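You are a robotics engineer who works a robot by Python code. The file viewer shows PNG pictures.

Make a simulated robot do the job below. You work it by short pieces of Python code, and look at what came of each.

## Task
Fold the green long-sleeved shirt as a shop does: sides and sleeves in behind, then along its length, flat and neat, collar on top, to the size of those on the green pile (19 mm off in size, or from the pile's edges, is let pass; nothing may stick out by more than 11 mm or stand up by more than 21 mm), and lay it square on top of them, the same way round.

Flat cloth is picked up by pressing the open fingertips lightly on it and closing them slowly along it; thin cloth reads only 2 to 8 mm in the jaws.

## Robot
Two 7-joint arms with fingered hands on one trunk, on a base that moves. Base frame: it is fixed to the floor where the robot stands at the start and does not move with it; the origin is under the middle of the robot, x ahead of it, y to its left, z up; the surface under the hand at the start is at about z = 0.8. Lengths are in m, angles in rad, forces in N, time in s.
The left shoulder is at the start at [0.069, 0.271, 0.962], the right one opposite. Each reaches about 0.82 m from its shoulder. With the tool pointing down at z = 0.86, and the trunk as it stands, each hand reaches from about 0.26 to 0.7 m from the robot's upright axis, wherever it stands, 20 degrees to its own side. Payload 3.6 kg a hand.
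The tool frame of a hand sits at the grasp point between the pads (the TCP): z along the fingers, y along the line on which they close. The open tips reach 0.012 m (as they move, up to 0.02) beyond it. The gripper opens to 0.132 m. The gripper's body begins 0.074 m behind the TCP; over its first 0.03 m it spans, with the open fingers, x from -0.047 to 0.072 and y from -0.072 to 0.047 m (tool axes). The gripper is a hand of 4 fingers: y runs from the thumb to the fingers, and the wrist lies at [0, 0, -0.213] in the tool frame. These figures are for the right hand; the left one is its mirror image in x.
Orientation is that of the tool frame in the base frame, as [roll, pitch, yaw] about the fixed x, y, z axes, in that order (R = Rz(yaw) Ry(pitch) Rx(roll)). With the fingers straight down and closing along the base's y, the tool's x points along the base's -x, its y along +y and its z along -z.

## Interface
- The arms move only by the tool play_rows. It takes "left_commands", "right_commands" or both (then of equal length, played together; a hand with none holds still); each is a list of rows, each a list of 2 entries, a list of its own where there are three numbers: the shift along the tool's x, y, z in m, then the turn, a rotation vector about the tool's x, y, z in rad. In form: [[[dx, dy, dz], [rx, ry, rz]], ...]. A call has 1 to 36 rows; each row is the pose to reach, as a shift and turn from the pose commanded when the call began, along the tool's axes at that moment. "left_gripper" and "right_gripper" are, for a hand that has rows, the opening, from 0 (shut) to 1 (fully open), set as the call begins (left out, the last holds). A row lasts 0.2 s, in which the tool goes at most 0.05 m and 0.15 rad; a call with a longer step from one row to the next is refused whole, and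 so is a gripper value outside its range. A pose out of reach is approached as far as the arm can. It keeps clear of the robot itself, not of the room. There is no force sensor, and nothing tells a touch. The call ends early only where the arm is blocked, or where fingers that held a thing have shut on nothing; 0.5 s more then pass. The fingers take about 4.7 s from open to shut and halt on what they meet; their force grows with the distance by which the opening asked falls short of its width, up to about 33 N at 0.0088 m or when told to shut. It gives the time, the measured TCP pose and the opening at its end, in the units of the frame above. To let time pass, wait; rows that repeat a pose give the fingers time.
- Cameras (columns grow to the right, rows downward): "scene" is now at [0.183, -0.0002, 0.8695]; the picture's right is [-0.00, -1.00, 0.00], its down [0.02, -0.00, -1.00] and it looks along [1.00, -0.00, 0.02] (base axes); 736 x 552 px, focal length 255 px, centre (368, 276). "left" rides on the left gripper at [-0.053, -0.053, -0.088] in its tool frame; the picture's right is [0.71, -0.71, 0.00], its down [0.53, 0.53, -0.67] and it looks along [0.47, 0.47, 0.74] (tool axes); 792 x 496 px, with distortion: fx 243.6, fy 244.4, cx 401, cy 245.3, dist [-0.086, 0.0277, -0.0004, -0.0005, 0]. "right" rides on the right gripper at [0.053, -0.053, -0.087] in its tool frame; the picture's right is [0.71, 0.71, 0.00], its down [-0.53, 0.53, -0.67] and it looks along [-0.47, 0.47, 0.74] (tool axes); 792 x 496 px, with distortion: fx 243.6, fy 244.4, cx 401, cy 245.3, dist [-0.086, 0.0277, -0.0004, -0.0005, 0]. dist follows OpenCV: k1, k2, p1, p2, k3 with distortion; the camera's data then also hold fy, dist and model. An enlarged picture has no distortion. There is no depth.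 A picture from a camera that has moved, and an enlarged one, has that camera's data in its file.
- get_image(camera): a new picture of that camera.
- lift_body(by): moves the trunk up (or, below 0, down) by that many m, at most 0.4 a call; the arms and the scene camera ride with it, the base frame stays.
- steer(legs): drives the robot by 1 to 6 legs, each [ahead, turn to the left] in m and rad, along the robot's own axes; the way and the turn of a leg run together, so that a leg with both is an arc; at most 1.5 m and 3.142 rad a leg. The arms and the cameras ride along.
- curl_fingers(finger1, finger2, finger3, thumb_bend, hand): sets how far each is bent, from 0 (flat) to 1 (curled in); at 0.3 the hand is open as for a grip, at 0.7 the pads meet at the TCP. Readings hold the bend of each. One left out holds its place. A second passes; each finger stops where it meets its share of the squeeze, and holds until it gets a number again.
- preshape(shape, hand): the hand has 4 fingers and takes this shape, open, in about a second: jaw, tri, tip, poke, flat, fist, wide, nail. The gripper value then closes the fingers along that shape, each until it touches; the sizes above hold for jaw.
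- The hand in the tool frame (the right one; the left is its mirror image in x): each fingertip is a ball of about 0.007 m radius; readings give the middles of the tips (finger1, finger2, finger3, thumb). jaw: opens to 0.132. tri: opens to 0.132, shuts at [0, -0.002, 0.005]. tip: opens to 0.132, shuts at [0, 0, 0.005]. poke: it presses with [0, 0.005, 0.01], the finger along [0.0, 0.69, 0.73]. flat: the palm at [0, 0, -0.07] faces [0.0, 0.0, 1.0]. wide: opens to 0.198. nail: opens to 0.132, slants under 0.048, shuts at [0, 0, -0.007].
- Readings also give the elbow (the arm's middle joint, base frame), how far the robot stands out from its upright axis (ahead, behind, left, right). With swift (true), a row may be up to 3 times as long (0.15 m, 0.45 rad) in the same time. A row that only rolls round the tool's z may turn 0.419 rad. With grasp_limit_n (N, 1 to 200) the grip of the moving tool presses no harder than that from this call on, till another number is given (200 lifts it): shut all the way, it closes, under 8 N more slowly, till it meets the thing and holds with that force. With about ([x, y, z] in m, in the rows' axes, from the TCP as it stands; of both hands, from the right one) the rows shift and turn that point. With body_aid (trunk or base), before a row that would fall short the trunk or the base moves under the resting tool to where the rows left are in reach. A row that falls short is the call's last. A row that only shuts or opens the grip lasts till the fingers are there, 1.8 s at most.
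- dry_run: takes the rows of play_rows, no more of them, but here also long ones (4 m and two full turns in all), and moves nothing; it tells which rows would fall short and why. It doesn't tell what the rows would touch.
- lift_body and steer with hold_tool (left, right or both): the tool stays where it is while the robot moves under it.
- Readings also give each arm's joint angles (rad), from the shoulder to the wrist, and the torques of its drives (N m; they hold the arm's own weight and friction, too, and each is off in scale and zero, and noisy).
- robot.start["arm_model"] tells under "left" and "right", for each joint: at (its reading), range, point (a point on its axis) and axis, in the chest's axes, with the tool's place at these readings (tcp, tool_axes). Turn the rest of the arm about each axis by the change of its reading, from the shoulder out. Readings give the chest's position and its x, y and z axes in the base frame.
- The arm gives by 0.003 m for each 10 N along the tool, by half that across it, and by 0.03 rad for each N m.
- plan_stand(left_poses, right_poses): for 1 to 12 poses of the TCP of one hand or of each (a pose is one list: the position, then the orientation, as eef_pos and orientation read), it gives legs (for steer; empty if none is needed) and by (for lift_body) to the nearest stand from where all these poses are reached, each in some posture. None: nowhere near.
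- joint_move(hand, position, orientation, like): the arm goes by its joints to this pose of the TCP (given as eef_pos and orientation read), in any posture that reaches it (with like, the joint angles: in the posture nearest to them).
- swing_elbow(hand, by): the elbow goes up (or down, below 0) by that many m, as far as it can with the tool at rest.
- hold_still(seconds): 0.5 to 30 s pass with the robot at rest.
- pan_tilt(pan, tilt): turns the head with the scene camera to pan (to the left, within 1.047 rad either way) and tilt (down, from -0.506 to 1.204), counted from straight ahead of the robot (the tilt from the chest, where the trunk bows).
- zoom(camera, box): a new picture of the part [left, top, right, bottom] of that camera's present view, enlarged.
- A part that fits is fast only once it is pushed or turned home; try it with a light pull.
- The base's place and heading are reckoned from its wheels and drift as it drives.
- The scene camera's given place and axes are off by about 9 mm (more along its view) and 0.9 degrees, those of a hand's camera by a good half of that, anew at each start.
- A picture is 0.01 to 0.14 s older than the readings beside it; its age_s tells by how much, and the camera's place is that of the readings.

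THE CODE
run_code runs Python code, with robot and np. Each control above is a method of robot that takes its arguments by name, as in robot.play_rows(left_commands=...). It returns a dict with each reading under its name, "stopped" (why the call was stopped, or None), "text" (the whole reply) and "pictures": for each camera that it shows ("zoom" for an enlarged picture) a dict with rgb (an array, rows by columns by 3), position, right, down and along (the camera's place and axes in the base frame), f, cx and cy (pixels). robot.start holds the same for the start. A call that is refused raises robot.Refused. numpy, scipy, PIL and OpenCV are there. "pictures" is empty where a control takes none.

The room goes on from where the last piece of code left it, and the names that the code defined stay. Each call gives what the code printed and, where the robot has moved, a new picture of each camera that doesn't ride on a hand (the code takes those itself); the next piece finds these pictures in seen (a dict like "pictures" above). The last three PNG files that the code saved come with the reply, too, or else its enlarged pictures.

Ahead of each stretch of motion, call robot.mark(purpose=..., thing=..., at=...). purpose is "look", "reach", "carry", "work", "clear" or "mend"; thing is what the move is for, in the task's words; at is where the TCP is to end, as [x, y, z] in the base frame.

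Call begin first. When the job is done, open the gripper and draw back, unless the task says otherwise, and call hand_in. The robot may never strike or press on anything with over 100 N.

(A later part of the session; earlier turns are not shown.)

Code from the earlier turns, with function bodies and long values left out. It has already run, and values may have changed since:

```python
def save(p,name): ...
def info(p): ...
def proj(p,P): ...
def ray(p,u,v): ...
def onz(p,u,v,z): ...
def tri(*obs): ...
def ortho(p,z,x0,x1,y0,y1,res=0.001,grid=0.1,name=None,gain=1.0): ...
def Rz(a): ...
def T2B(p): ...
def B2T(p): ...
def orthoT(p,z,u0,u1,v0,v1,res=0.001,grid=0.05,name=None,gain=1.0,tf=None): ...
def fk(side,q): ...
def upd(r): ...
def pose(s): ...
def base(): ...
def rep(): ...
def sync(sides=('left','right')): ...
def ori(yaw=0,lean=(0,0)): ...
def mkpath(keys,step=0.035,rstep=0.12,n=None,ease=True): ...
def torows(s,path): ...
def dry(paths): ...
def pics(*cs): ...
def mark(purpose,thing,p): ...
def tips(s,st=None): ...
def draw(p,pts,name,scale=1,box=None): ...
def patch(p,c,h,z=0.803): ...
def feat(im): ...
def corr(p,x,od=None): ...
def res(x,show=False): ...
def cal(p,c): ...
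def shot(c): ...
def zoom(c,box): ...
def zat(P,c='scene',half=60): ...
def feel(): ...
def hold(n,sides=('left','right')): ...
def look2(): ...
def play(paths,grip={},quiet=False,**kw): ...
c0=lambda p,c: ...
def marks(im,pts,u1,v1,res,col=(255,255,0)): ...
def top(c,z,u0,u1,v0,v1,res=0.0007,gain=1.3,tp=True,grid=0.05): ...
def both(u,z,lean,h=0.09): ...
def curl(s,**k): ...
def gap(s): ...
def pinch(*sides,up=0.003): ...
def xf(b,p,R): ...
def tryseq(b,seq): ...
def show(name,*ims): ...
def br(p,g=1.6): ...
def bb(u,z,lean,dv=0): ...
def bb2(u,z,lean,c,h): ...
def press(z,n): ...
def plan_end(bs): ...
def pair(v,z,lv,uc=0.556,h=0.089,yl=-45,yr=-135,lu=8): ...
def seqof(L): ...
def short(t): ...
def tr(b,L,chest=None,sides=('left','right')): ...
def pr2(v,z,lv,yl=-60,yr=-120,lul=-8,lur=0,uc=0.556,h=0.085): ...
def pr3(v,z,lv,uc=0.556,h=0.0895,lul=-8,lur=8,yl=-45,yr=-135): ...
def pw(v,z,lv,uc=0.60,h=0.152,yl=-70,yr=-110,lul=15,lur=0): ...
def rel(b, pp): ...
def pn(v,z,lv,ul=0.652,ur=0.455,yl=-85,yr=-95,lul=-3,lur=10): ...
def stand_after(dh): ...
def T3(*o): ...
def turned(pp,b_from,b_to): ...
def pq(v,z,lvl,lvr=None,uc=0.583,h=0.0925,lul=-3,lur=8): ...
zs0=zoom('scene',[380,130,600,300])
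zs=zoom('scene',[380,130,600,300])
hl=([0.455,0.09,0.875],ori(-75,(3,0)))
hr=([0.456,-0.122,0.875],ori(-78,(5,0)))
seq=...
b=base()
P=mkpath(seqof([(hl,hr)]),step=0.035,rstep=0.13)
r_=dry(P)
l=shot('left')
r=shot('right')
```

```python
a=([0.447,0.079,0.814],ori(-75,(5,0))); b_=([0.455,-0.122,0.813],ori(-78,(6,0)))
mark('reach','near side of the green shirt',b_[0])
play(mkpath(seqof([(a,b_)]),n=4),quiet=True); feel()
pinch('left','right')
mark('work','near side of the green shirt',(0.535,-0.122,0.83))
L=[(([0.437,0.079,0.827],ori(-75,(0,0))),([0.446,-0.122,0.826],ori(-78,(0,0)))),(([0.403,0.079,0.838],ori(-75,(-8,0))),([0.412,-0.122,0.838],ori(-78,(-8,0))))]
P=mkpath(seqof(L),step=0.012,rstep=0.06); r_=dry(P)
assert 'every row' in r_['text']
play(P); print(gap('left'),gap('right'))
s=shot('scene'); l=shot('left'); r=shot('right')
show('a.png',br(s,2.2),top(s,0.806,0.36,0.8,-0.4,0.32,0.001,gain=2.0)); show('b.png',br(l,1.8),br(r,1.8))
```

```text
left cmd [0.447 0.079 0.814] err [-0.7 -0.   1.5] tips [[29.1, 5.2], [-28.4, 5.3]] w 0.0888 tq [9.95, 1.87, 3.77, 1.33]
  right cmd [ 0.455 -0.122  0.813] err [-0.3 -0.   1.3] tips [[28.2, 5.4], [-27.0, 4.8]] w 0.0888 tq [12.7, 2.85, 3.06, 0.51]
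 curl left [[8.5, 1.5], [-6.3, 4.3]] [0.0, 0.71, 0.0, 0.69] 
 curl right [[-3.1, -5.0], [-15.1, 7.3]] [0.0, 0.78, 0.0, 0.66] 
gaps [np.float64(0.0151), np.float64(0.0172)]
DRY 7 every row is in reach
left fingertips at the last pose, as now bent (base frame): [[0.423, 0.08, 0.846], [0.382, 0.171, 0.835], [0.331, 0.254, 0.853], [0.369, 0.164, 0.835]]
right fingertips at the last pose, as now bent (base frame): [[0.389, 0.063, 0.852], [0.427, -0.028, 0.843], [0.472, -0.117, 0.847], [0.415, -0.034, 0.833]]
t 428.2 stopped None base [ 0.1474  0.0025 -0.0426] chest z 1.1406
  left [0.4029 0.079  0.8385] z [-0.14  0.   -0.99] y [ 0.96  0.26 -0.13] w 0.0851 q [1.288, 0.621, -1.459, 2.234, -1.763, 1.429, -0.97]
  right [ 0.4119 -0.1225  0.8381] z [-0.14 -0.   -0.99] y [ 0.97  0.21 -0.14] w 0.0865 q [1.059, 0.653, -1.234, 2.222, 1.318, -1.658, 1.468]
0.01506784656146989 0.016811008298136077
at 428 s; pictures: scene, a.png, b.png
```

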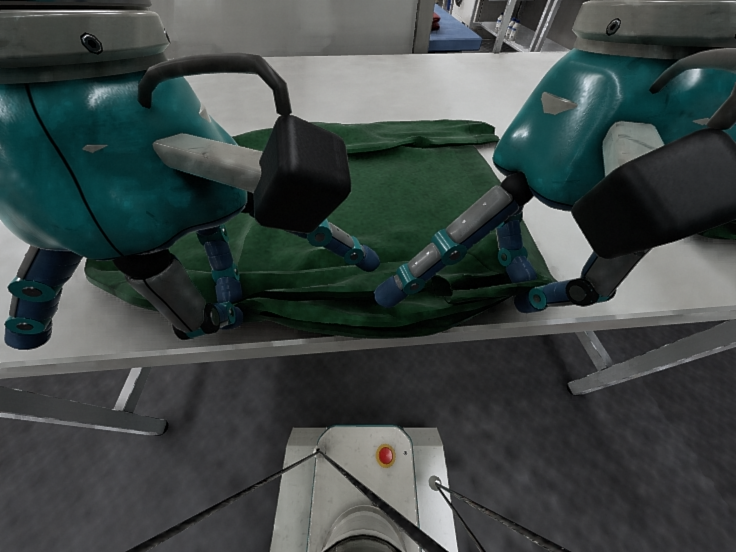

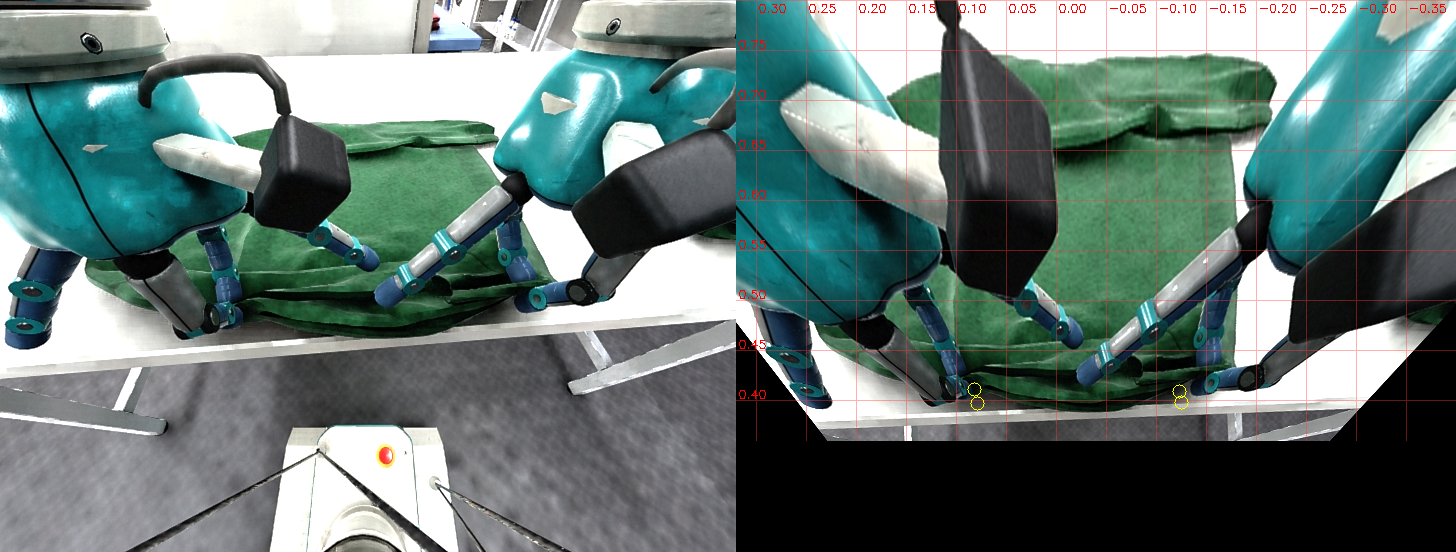

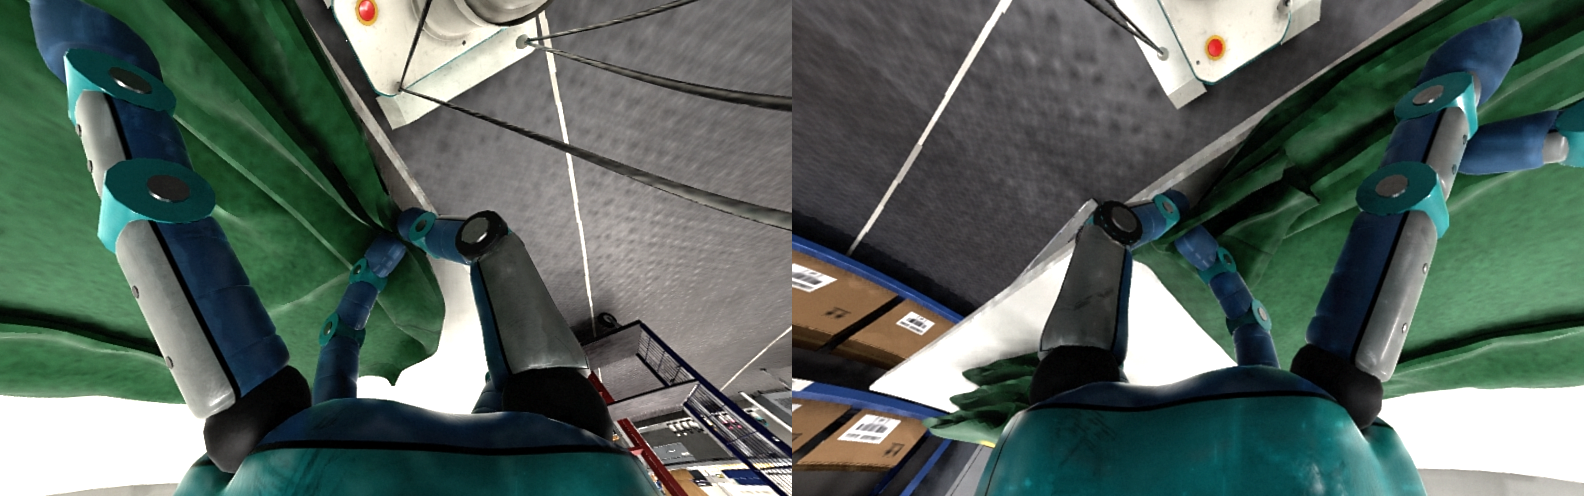

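```python
def ns(u,z,lean,du=0.008): return (([u,0.08,z],ori(-75,(lean,0))),([u+du,-0.123,z],ori(-78,(lean,0))))
L=[ns(0.425,0.865,-10),ns(0.47,0.882,-12),ns(0.515,0.872,-14),ns(0.548,0.842,-15)]
P=mkpath(seqof(L),step=0.016,rstep=0.06); r_=dry(P)
assert 'every row' in r_['text']
play(P); print(gap('left'),gap('right'))
s=shot('scene'); l=shot('left'); r=shot('right')
show('a.png',br(s,2.2),top(s,0.808,0.36,0.8,-0.4,0.32,0.001,gain=2.0)); show('b.png',br(l,1.8),br(r,1.8))
```

```text
DRY 13 every row is in reach
left fingertips at the last pose, as now bent (base frame): [[0.565, 0.113, 0.847], [0.522, 0.204, 0.838], [0.474, 0.288, 0.86], [0.51, 0.197, 0.84]]
right fingertips at the last pose, as now bent (base frame): [[0.532, 0.095, 0.859], [0.567, 0.002, 0.849], [0.614, -0.085, 0.848], [0.555, -0.003, 0.838]]
t 431.2 stopped None base [ 0.1474  0.0025 -0.0426] chest z 1.1406
  left [0.5478 0.0796 0.8412] z [-0.26 -0.01 -0.97] y [ 0.93  0.26 -0.25] w 0.0851 q [1.316, 0.609, -1.36, 1.639, -1.501, 1.478, -1.576]
  right [ 0.5562 -0.1236  0.8421] z [-0.25 -0.   -0.97] y [ 0.95  0.21 -0.25] w 0.0865 q [1.182, 0.559, -1.154, 1.574, 1.496, -1.677, 0.955]
0.01506784656146989 0.016811008298136077
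at 431 s; pictures: scene, a.png, b.png
```

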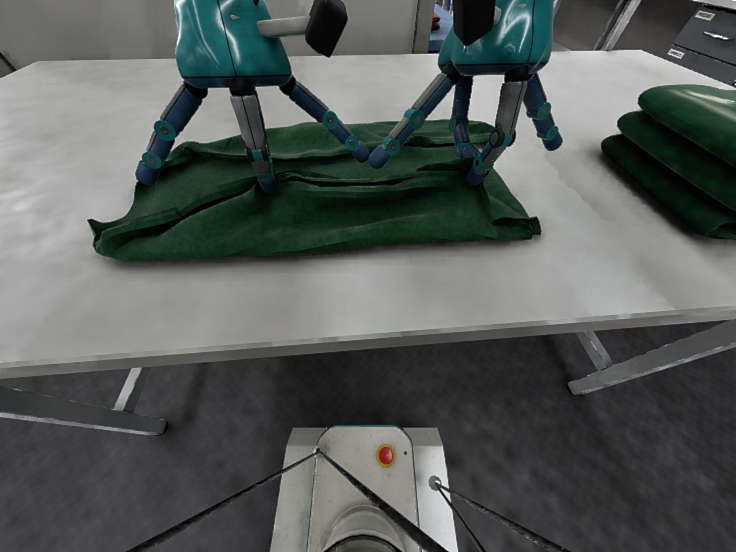

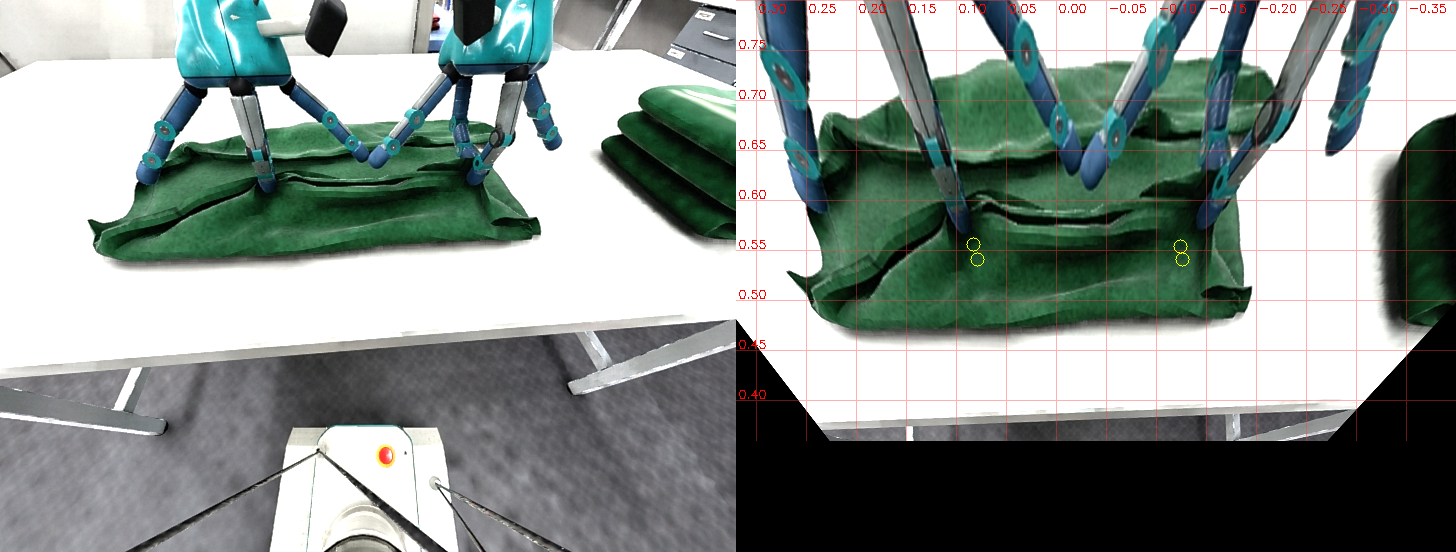

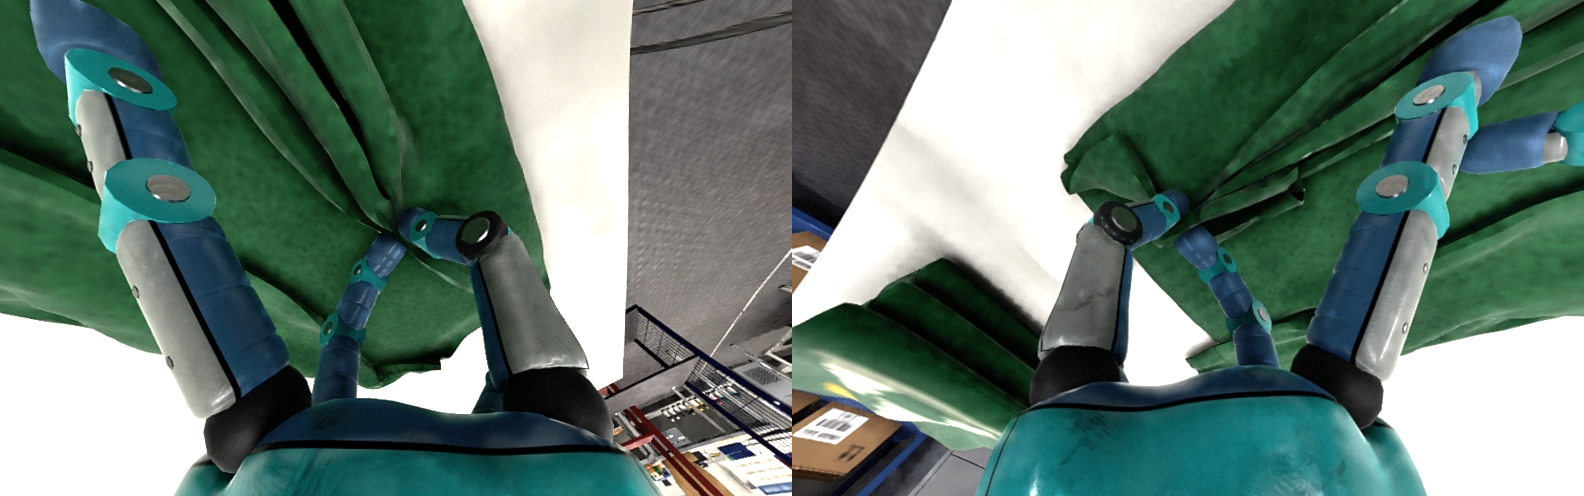

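```python
play(mkpath(seqof([ns(0.559,0.824,-15,du=0.004)]),n=3),quiet=True); feel()
curl('left',finger2=0.62,thumb_bend=0.62); curl('right',finger2=0.62,thumb_bend=0.62)
mark('reach','hem corner of the green shirt',(0.51,-0.175,0.89))
K={'left':[((0.562,0.08,0.87),ori(-75,(-12,0))),((0.66,0.11,0.93),ori(-75,(0,0)))],
   'right':[((0.565,-0.125,0.865),ori(-78,(-12,0))),((0.52,-0.17,0.895),ori(-70,(0,0)))]}
P=mkpath(K,step=0.03); r_=dry(P)
assert 'every row' in r_['text']
play(P)
s=shot('scene'); l=shot('left'); r=shot('right')
zs=zoom('scene',[420,150,580,270]); zs2=zoom('scene',[70,110,370,290])
show('a.png',br(zs2,2.3),br(zs,2.3)); show('b.png',br(l,1.8),br(r,1.8))
show('c.png',top(s,0.808,0.42,0.78,-0.26,0.30,0.0007,gain=2.0),top(r,0.808,0.44,0.64,-0.24,-0.04,0.0004,gain=1.9,grid=0.02))
```

```text
left cmd [0.559 0.08  0.824] err [-0.4 -0.3 -0.1] tips [[8.5, 1.5], [-6.3, 4.3]] w 0.0851 tq [13.8, 3.79, 5.71, 0.85]
  right cmd [ 0.563 -0.123  0.824] err [ 0.5 -0.5  0.5] tips [[-5.3, -7.1], [-14.2, 7.4]] w 0.0865 tq [17.56, 3.08, 4.21, 0.71]
 curl left [[19.8, 4.7], [-19.5, 5.1]] [0.0, 0.62, 0.0, 0.62] 
 curl right [[17.2, 4.3], [-20.2, 5.9]] [0.0, 0.63, 0.0, 0.63] 
DRY 7 every row is in reach
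left fingertips at the last pose, as now bent (base frame): [[0.665, 0.167, 0.942], [0.636, 0.264, 0.925], [0.573, 0.341, 0.942], [0.602, 0.246, 0.925]]
right fingertips at the last pose, as now bent (base frame): [[0.491, 0.033, 0.907], [0.56, -0.04, 0.89], [0.599, -0.133, 0.907], [0.528, -0.061, 0.889]]
t 438.7 stopped None base [ 0.1474  0.0025 -0.0426] chest z 1.1413
  left [0.6602 0.1096 0.9304] z [-0. -0. -1.] y [ 0.97  0.26 -0.  ] w 0.0868 q [1.478, 0.691, -1.293, 1.489, -1.564, 1.524, -1.747]
  right [ 0.5195 -0.17    0.8948] z [ 0.  0. -1.] y [0.94 0.35 0.  ] w 0.0871 q [1.171, 0.829, -1.103, 2.079, 1.386, -1.651, 1.045]
at 439 s; pictures: scene, a.png, b.png, c.png
```

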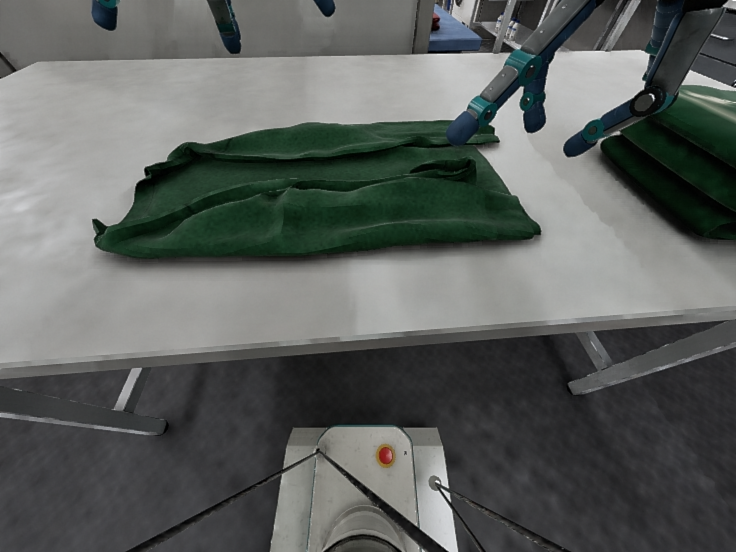

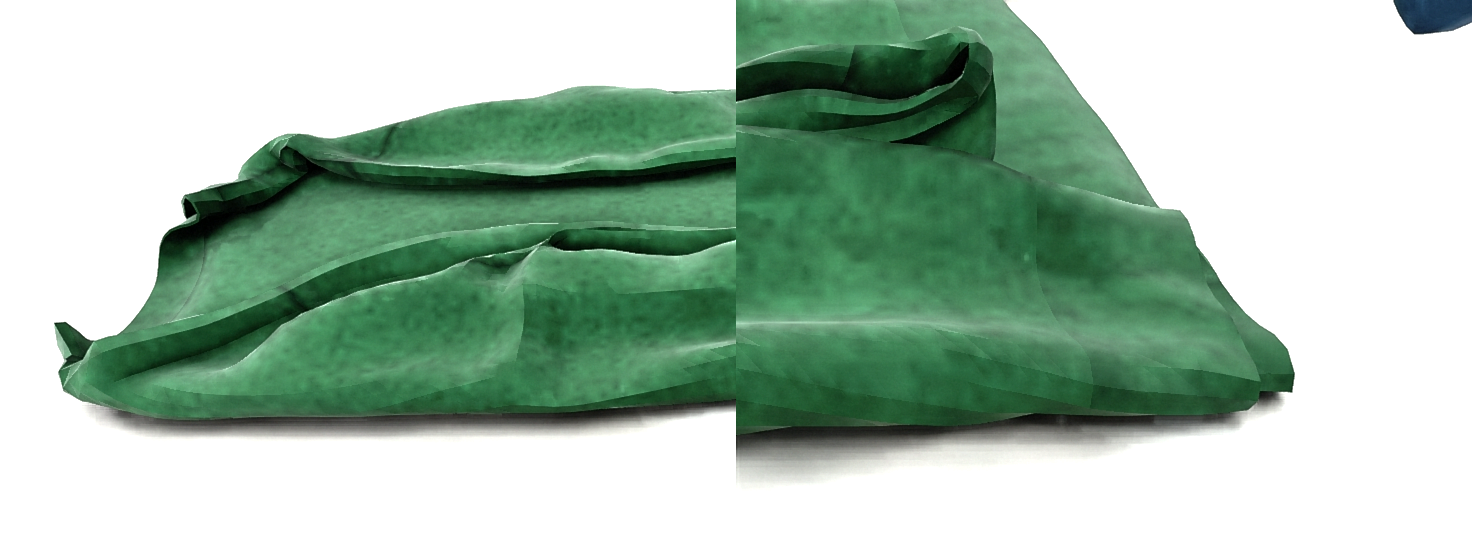

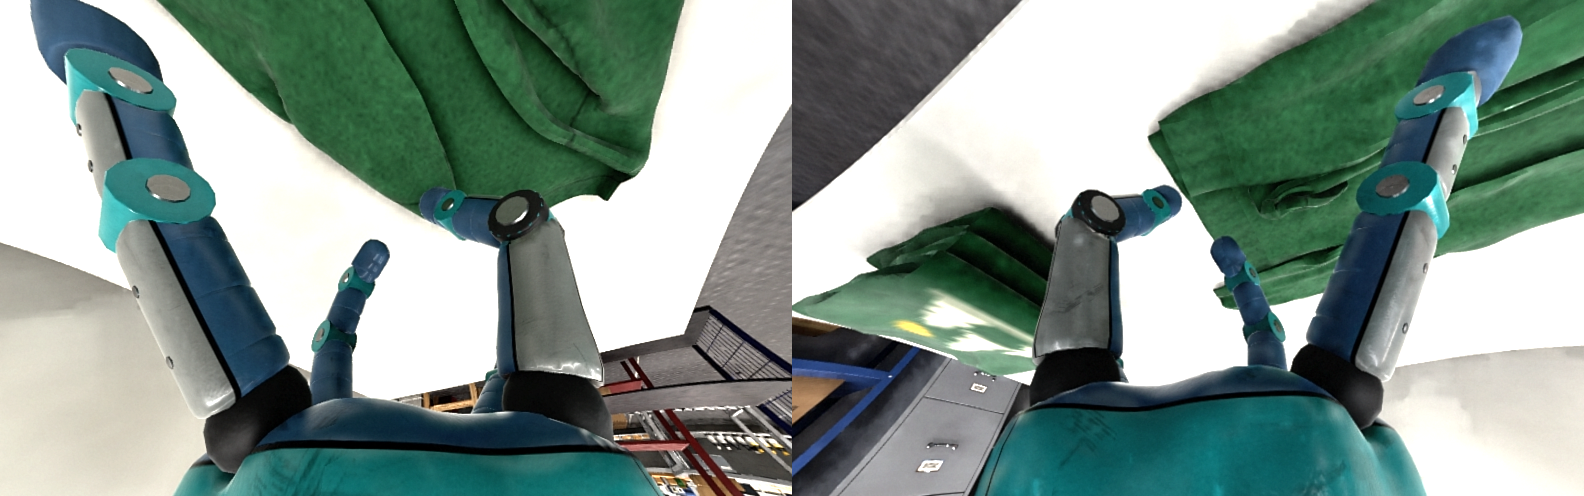

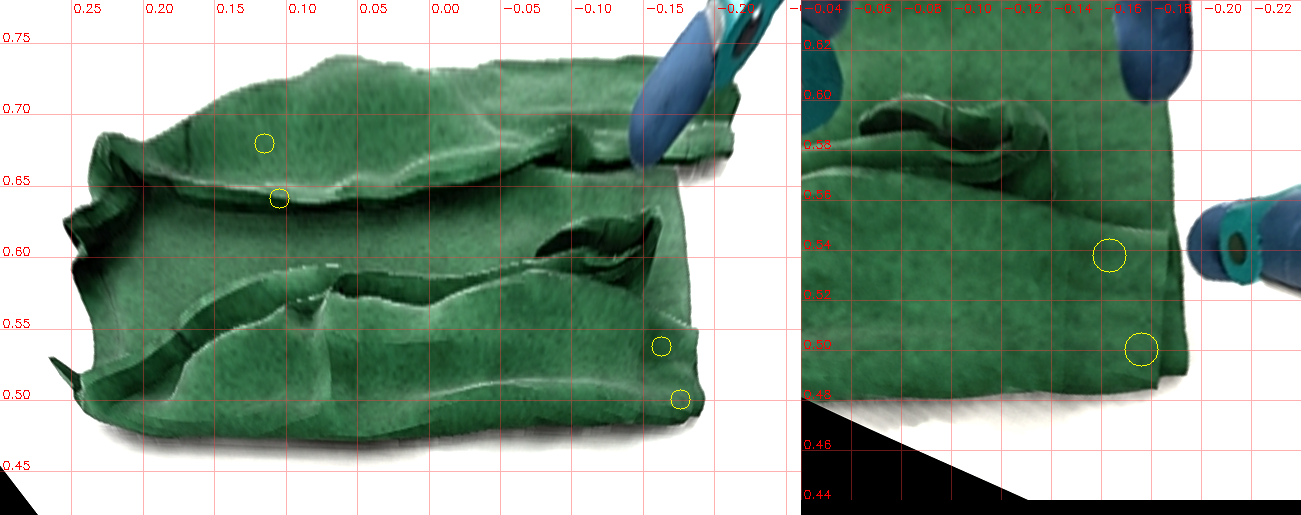

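```python
mark('reach','far cuff of the green shirt',(0.70,-0.215,0.812))
K={'right':[((0.62,-0.195,0.90),ori(-35)),((0.70,-0.21,0.875),ori(0))],'left':[((0.69,0.10,0.92),ori(-75)),((0.71,0.09,0.90),ori(-75))]}
P=mkpath(K,step=0.04,rstep=0.14); r_=dry(P)
assert 'every row' in r_['text']
play(P)
s=shot('scene'); l=shot('left'); r=shot('right')
zs=zoom('scene',[400,95,520,185]); zr=zoom('right',[330,60,640,255])
show('a.png',br(zs,2.4),br(zr,2.0))
show('c.png',top(r,0.808,0.62,0.78,-0.27,-0.06,0.0003,gain=1.9,grid=0.02),top(l,0.808,0.62,0.78,-0.02,0.2,0.0003,gain=1.9,grid=0.02))
```

```text
DRY 11 every row is in reach
left fingertips at the last pose, as now bent (base frame): [[0.718, 0.159, 0.912], [0.69, 0.256, 0.895], [0.626, 0.333, 0.912], [0.655, 0.237, 0.895]]
right fingertips at the last pose, as now bent (base frame): [[0.633, -0.071, 0.887], [0.725, -0.029, 0.87], [0.826, -0.027, 0.887], [0.734, -0.068, 0.869]]
t 441.5 stopped None base [ 0.1474  0.0025 -0.0426] chest z 1.1413
  left [0.7103 0.0901 0.8992] z [-0. -0. -1.] y [ 0.97  0.26 -0.  ] w 0.0868 q [1.477, 0.517, -1.321, 1.145, -1.59, 1.484, -1.925]
  right [ 0.7    -0.2106  0.8754] z [ 0. -0. -1.] y [-0.  1. -0.] w 0.0871 q [1.304, 0.654, -1.166, 1.237, 1.41, -1.531, -0.798]
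at 441 s; pictures: scene, a.png, c.png
```

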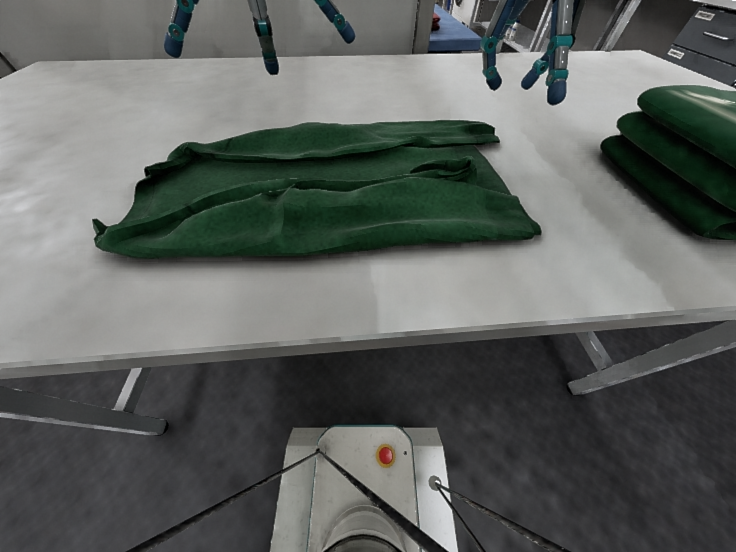

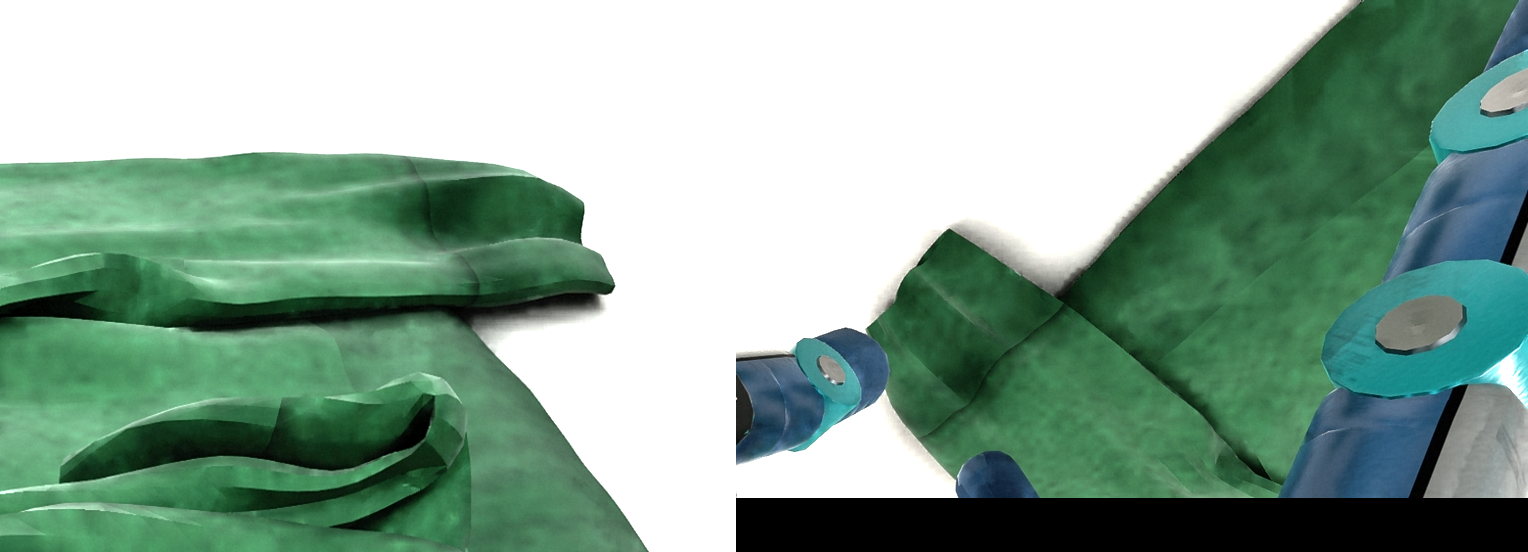

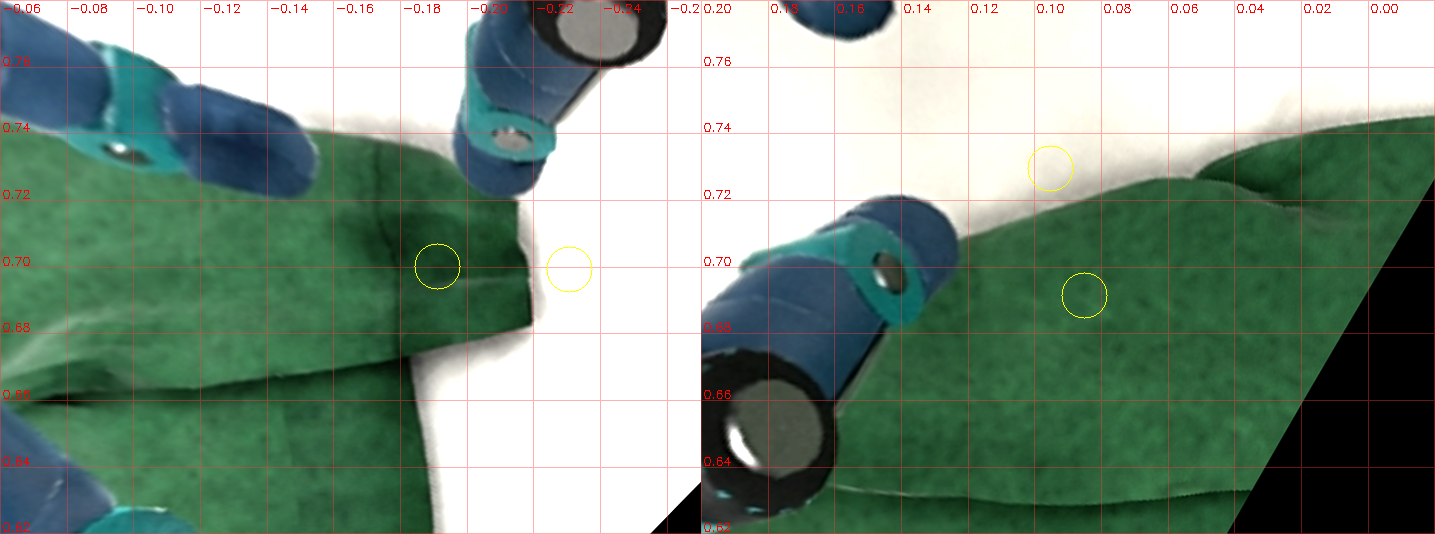

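```python
play(mkpath({'right':[((0.704,-0.2135,0.812),ori(0))]},n=4),quiet=True); feel()
pinch('right')
mark('work','far cuff of the green shirt',(0.708,-0.07,0.826))
K={'right':[((0.704,-0.2,0.85),ori(0)),((0.705,-0.155,0.878),ori(0))],'left':[((0.71,0.11,0.905),ori(-75)),((0.71,0.13,0.91),ori(-75))]}
play(mkpath(K,step=0.02),quiet=True); print(gap('right'))
zs=zoom('scene',[390,40,550,190])
show('a.png',br(zs,2.4))
```

```text
left cmd [0.71 0.09 0.9 ] err [ 0.2  0.3 -0.6] tips [[19.8, 4.7], [-19.5, 5.1]] w 0.0868 tq [15.65, 4.33, 5.51, -0.02]
  right cmd [ 0.704  -0.2135  0.812 ] err [0.4 0.2 0.5] tips [[19.1, 4.8], [-20.2, 5.9]] w 0.0871 tq [18.4, 4.81, 3.61, 0.38]
 curl right [[11.9, 3.1], [-2.5, 2.5]] [0.0, 0.69, 0.0, 0.7] 
gaps [np.float64(0.0144)]
0.01444056785587049
at 446 s; pictures: scene, a.png
```

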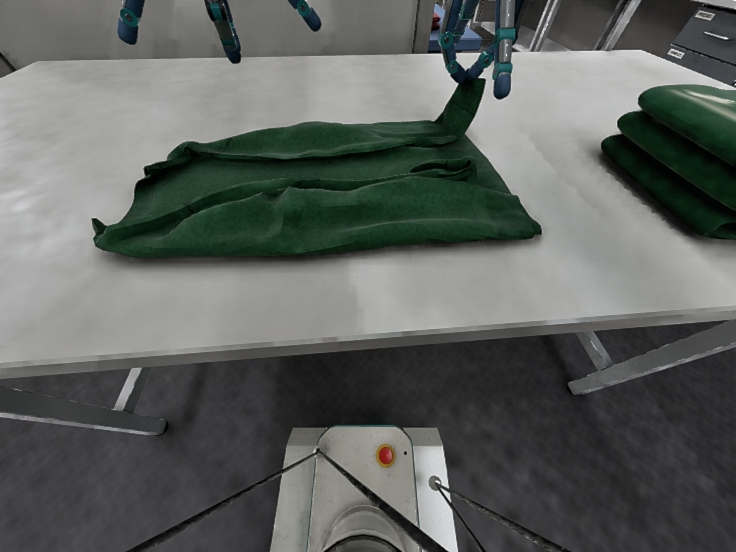

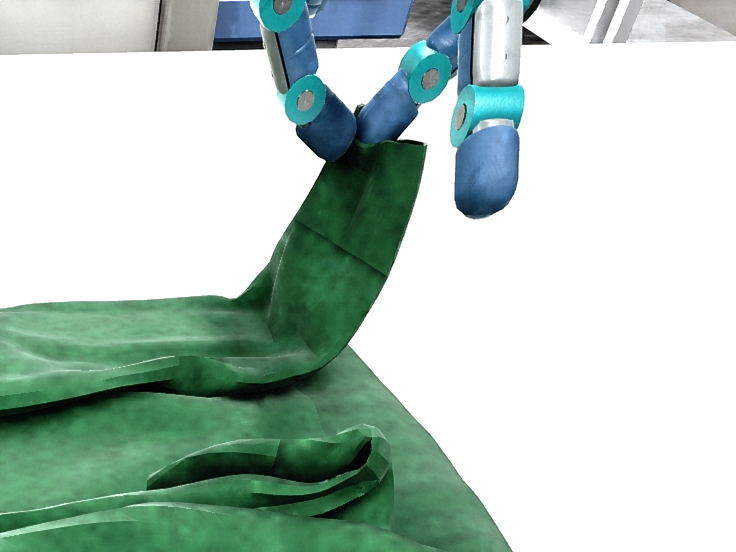

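```python
play(mkpath({'right':[((0.706,-0.105,0.865),ori(0,(0,-5))),((0.706,-0.066,0.826),ori(0,(0,-8)))]},step=0.02),quiet=True); feel()
curl('right',finger2=0.58,thumb_bend=0.65)
mark('reach','far side of the green shirt',(0.725,-0.115,0.813))
K={'right':[((0.706,-0.063,0.865),ori(-8,(0,-5))),((0.722,-0.115,0.88),ori(-78,(0,0)))],'left':[((0.71,0.12,0.90),ori(-75)),((0.71,0.09,0.88),ori(-75))]}
P=mkpath(K,step=0.03,rstep=0.14); r_=dry(P)
assert 'every row' in r_['text']
play(P)
curl('left',finger2=0.58,thumb_bend=0.58); curl('right',finger2=0.58,thumb_bend=0.58)
s=shot('scene'); l=shot('left'); r=shot('right')
show('c.png',top(l,0.808,0.6,0.8,-0.05,0.25,0.0004,gain=1.9,grid=0.02),top(r,0.808,0.6,0.8,-0.22,0.08,0.0004,gain=1.9,grid=0.02))
show('b.png',br(l,1.8),br(r,1.8))
```

```text
left cmd [0.71 0.13 0.91] err [ 0.3 -0.2 -0.2] tips [[19.8, 4.7], [-19.5, 5.1]] w 0.0868 tq [15.64, 4.85, 5.69, 0.1]
  right cmd [ 0.706 -0.066  0.826] err [ 0.8 -0.1  0.4] tips [[11.9, 3.1], [-2.5, 2.5]] w 0.0845 tq [19.74, 3.03, 2.22, -0.05]
 curl right [[27.8, 4.3], [-14.7, 5.4]] [0.0, 0.57, 0.0, 0.65] 
DRY 12 every row is in reach
left fingertips at the last pose, as now bent (base frame): [[0.718, 0.159, 0.892], [0.69, 0.256, 0.875], [0.626, 0.333, 0.892], [0.655, 0.237, 0.875]]
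right fingertips at the last pose, as now bent (base frame): [[0.688, 0.139, 0.892], [0.754, 0.06, 0.875], [0.771, -0.041, 0.892], [0.716, 0.042, 0.875]]
t 452.9 stopped None base [ 0.1474  0.0025 -0.0426] chest z 1.1403
  left [0.7097 0.0904 0.8799] z [-0. -0. -1.] y [ 0.97  0.26 -0.  ] w 0.0868 q [1.45, 0.504, -1.335, 1.134, -1.607, 1.454, -1.929]
  right [ 0.7226 -0.1153  0.8802] z [ 0.  0. -1.] y [0.98 0.21 0.  ] w 0.0861 q [1.401, 0.353, -1.136, 0.915, 1.358, -1.555, 0.552]
 curl left [[27.8, 4.9], [-28.0, 4.8]] [0.0, 0.57, 0.0, 0.56] 
 curl right [[28.6, 4.8], [-27.6, 5.1]] [0.0, 0.57, 0.0, 0.57]
at 455 s; pictures: scene, c.png, b.png
```

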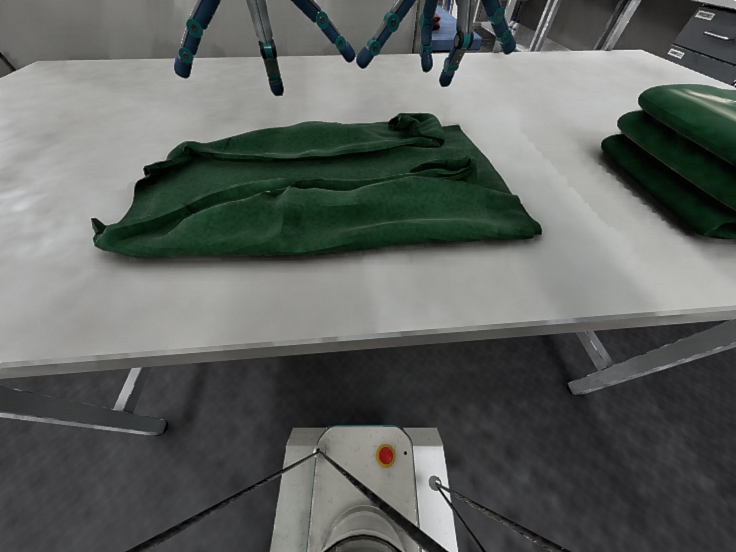

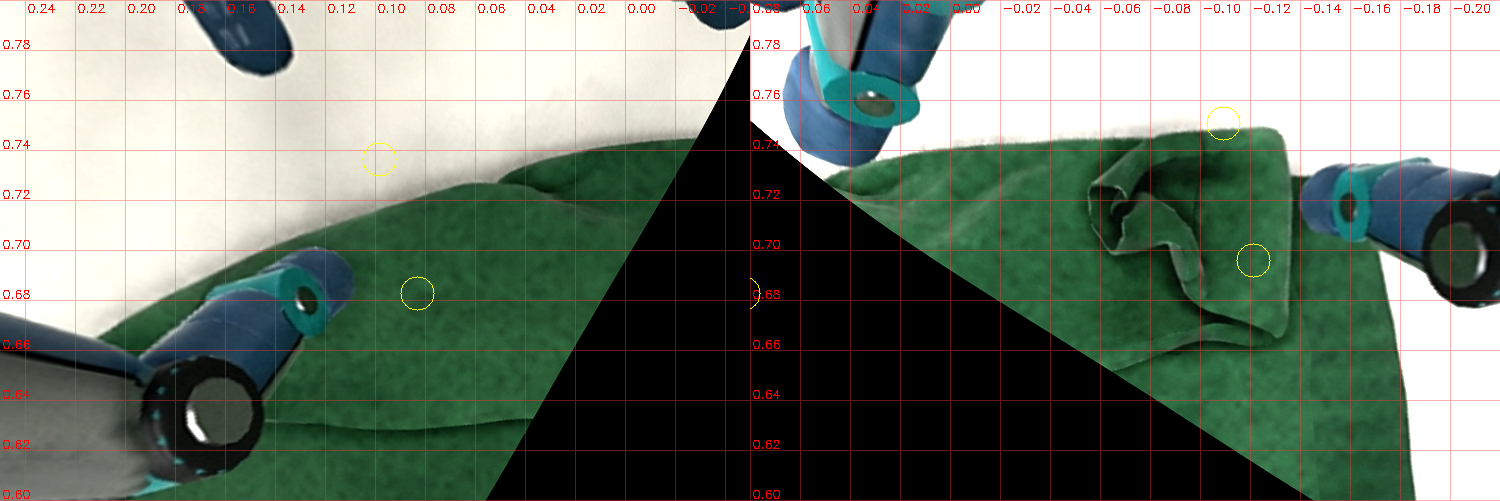

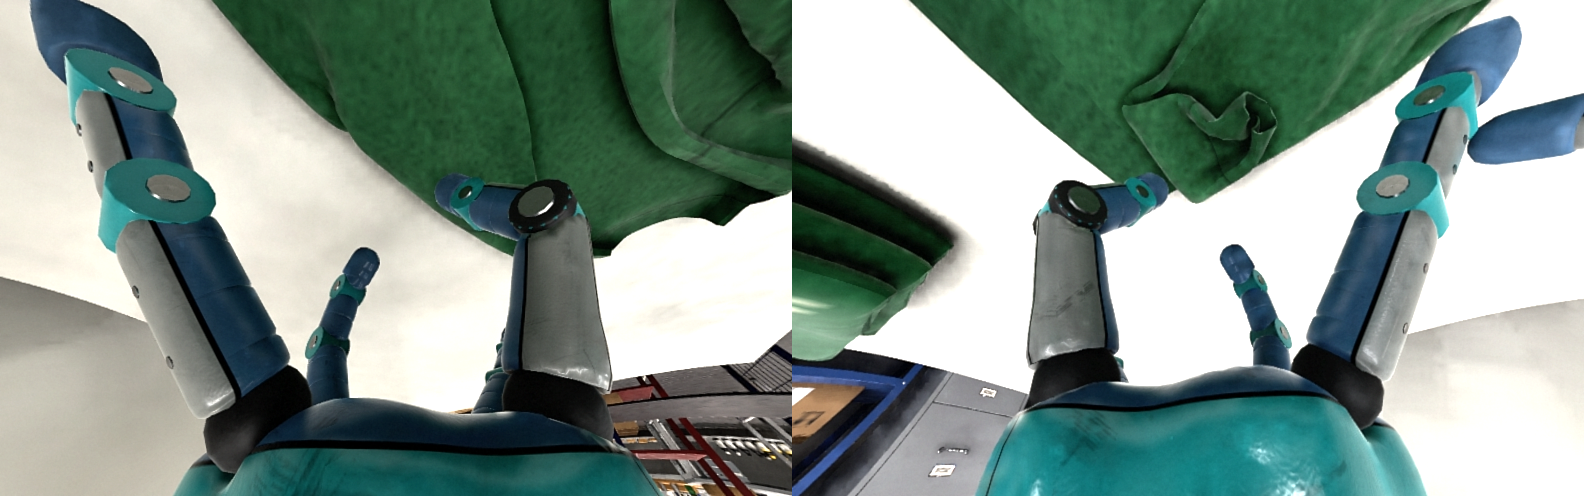

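```python
a=([0.713,0.078,0.8135],ori(-72,(-5,0))); b_=([0.727,-0.112,0.813],ori(-76,(-5,0)))
play(mkpath(seqof([(a,b_)]),n=5),quiet=True); feel()
pinch('left','right')
def fs(ul,ur,z,lean): return (([ul,0.078,z],ori(-72,(lean,0))),([ur,-0.114,z],ori(-76,(lean,0))))
mark('work','far side of the green shirt',(0.60,-0.114,0.826))
L=[fs(0.722,0.732,0.83,0),fs(0.708,0.718,0.858,5),fs(0.665,0.677,0.875,10)]
P=mkpath(seqof(L),step=0.014,rstep=0.06); r_=dry(P)
assert 'every row' in r_['text']
play(P); print(gap('left'),gap('right'))
s=shot('scene'); l=shot('left'); r=shot('right')
zs=zoom('scene',[130,40,530,290])
show('a.png',br(zs,2.2)); show('b.png',br(l,1.8),br(r,1.8))
```

```text
left cmd [0.713  0.078  0.8135] err [0.5 0.  3.1] tips [[27.2, 5.6], [-28.0, 4.8]] w 0.0888 tq [12.99, 1.87, 3.27, 0.29]
  right cmd [ 0.727 -0.112  0.813] err [ 0.  -0.1  1.7] tips [[28.6, 4.8], [-27.6, 5.1]] w 0.0891 tq [20.62, 3.9, 1.51, 0.57]
 curl left [[17.1, 4.1], [0.9, -1.0]] [0.0, 0.64, 0.0, 0.73] 
 curl right [[16.7, 3.3], [-0.7, 0.5]] [0.0, 0.65, 0.0, 0.72] 
 curl right [[17.5, 5.3], [0.2, 1.5]] [0.0, 0.64, 0.0, 0.73] 
 curl right [[15.6, 5.4], [0.0, 0.4]] [0.0, 0.64, 0.0, 0.72] 
gaps [np.float64(0.017), np.float64(0.0164)]
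DRY 9 every row is in reach
left fingertips at the last pose, as now bent (base frame): [[0.679, 0.139, 0.892], [0.646, 0.233, 0.874], [0.579, 0.308, 0.881], [0.631, 0.225, 0.876]]
right fingertips at the last pose, as now bent (base frame): [[0.639, 0.128, 0.883], [0.701, 0.047, 0.872], [0.728, -0.049, 0.891], [0.686, 0.04, 0.875]]
t 463.2 stopped None base [ 0.1474  0.0025 -0.0426] chest z 1.1413
  left [0.6645 0.0781 0.8749] z [ 0.17 -0.   -0.99] y [0.94 0.31 0.16] w 0.0842 q [1.436, 0.616, -1.398, 1.555, -1.794, 1.353, -1.529]
  right [ 0.6768 -0.1146  0.875 ] z [ 0.17 -0.   -0.99] y [0.96 0.24 0.17] w 0.0842 q [1.304, 0.534, -1.175, 1.445, 1.206, -1.494, 0.857]
0.01654992447112675 0.016401219466856725
at 463 s; pictures: scene, a.png, b.png
```

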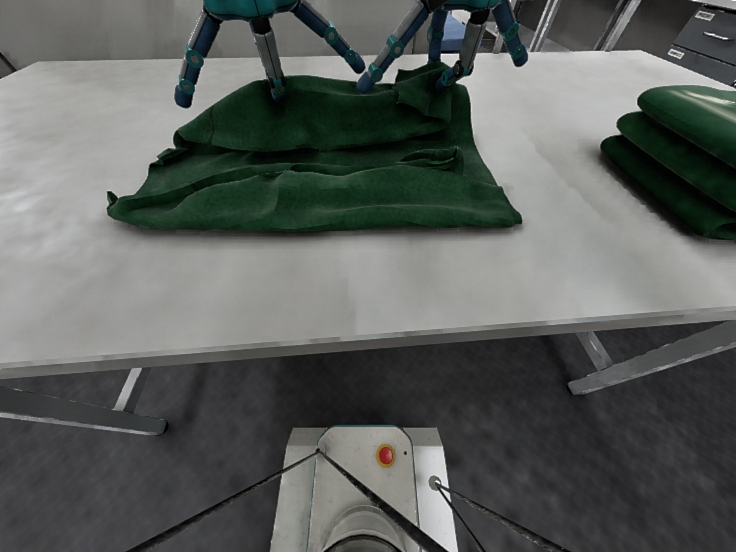

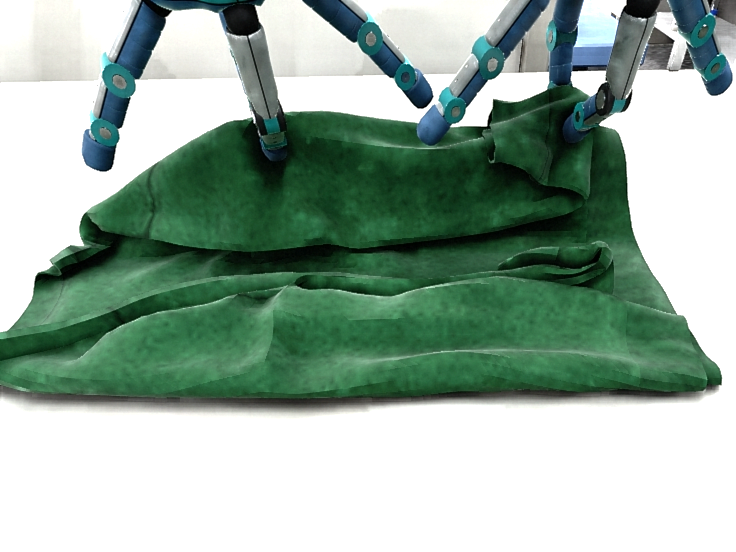

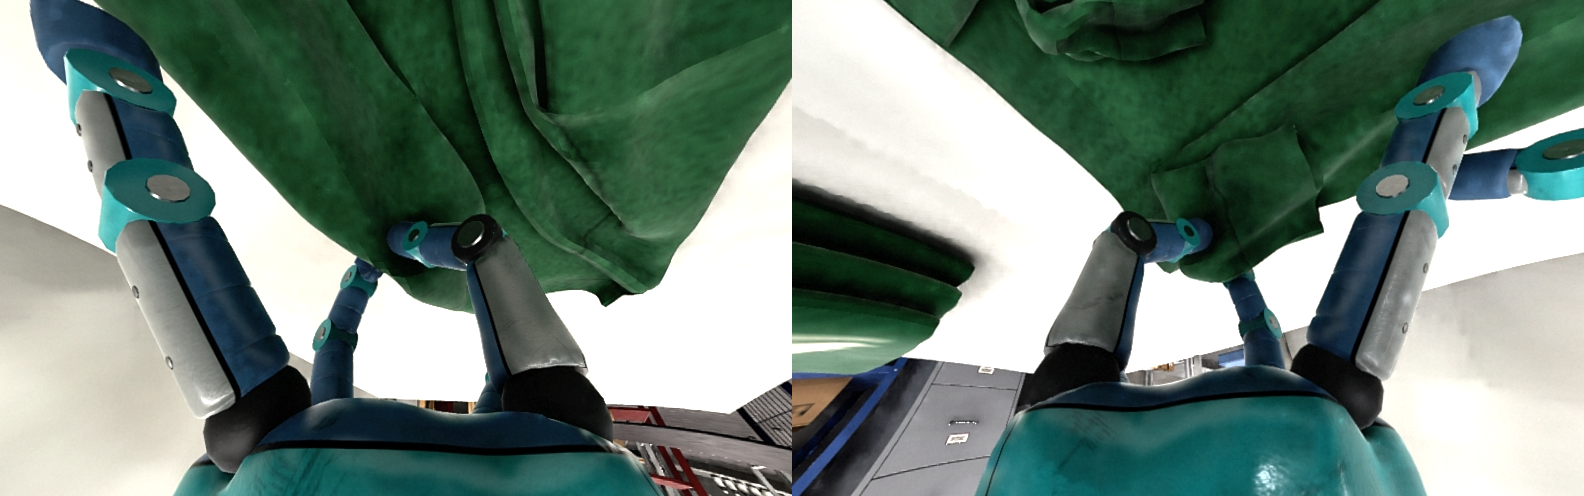

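```python
show('c.png',top(s,0.807,0.44,0.78,-0.26,0.30,0.0006,gain=2.0,grid=0.02))
```

```text
at 463 s; pictures: c.png
```

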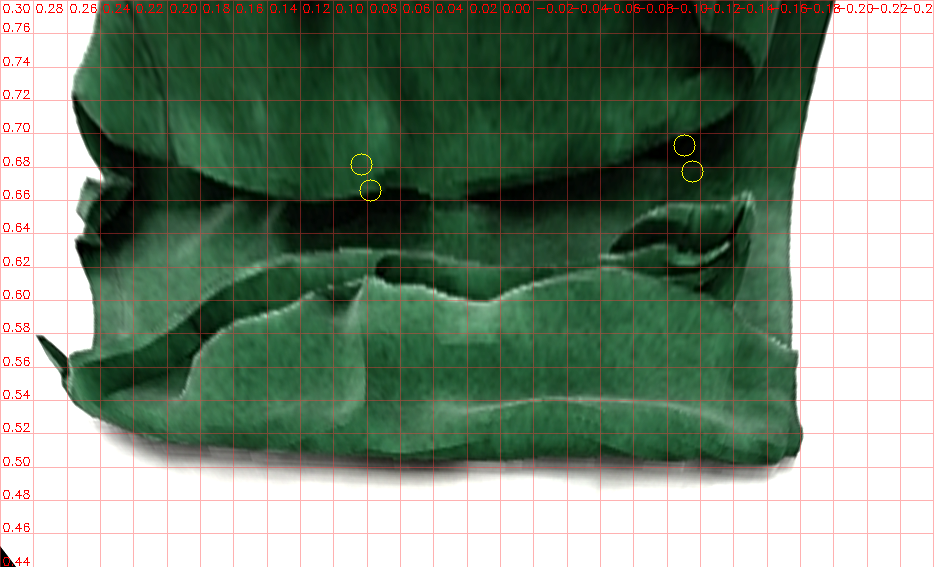

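```python
def fs(ul,ur,z,lean): return (([ul,0.088,z],ori(-72,(lean,0))),([ur,-0.104,z],ori(-76,(lean,0))))
L=[fs(0.63,0.635,0.862,14),fs(0.607,0.606,0.835,16)]
P=mkpath(seqof(L),step=0.014,rstep=0.06); r_=dry(P)
assert 'every row' in r_['text']
play(P); print(gap('left'),gap('right'))
s=shot('scene'); l=shot('left'); r=shot('right')
show('c.png',top(s,0.815,0.44,0.78,-0.26,0.30,0.0007,gain=2.0,grid=0.02),top(r,0.812,0.44,0.78,-0.22,0.0,0.0007,gain=1.9,grid=0.02),top(l,0.812,0.44,0.78,0.0,0.3,0.0007,gain=1.9,grid=0.02))
show('b.png',br(l,1.8),br(r,1.8))
```

```text
DRY 8 every row is in reach
left fingertips at the last pose, as now bent (base frame): [[0.619, 0.135, 0.855], [0.587, 0.23, 0.836], [0.52, 0.305, 0.838], [0.573, 0.222, 0.835]]
right fingertips at the last pose, as now bent (base frame): [[0.567, 0.121, 0.84], [0.629, 0.041, 0.834], [0.655, -0.056, 0.853], [0.614, 0.034, 0.835]]
t 467.6 stopped None base [ 0.1474  0.0025 -0.0426] chest z 1.1406
  left [0.6065 0.0875 0.8351] z [ 0.27 -0.01 -0.96] y [0.92 0.31 0.26] w 0.0842 q [1.356, 0.675, -1.48, 1.864, -2.044, 1.326, -1.237]
  right [ 0.6058 -0.1042  0.8355] z [ 0.27 -0.   -0.96] y [0.93 0.24 0.26] w 0.0842 q [1.203, 0.588, -1.272, 1.803, 0.998, -1.475, 1.162]
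0.01594114174079134 0.015341773039645712
at 468 s; pictures: scene, c.png, b.png
```

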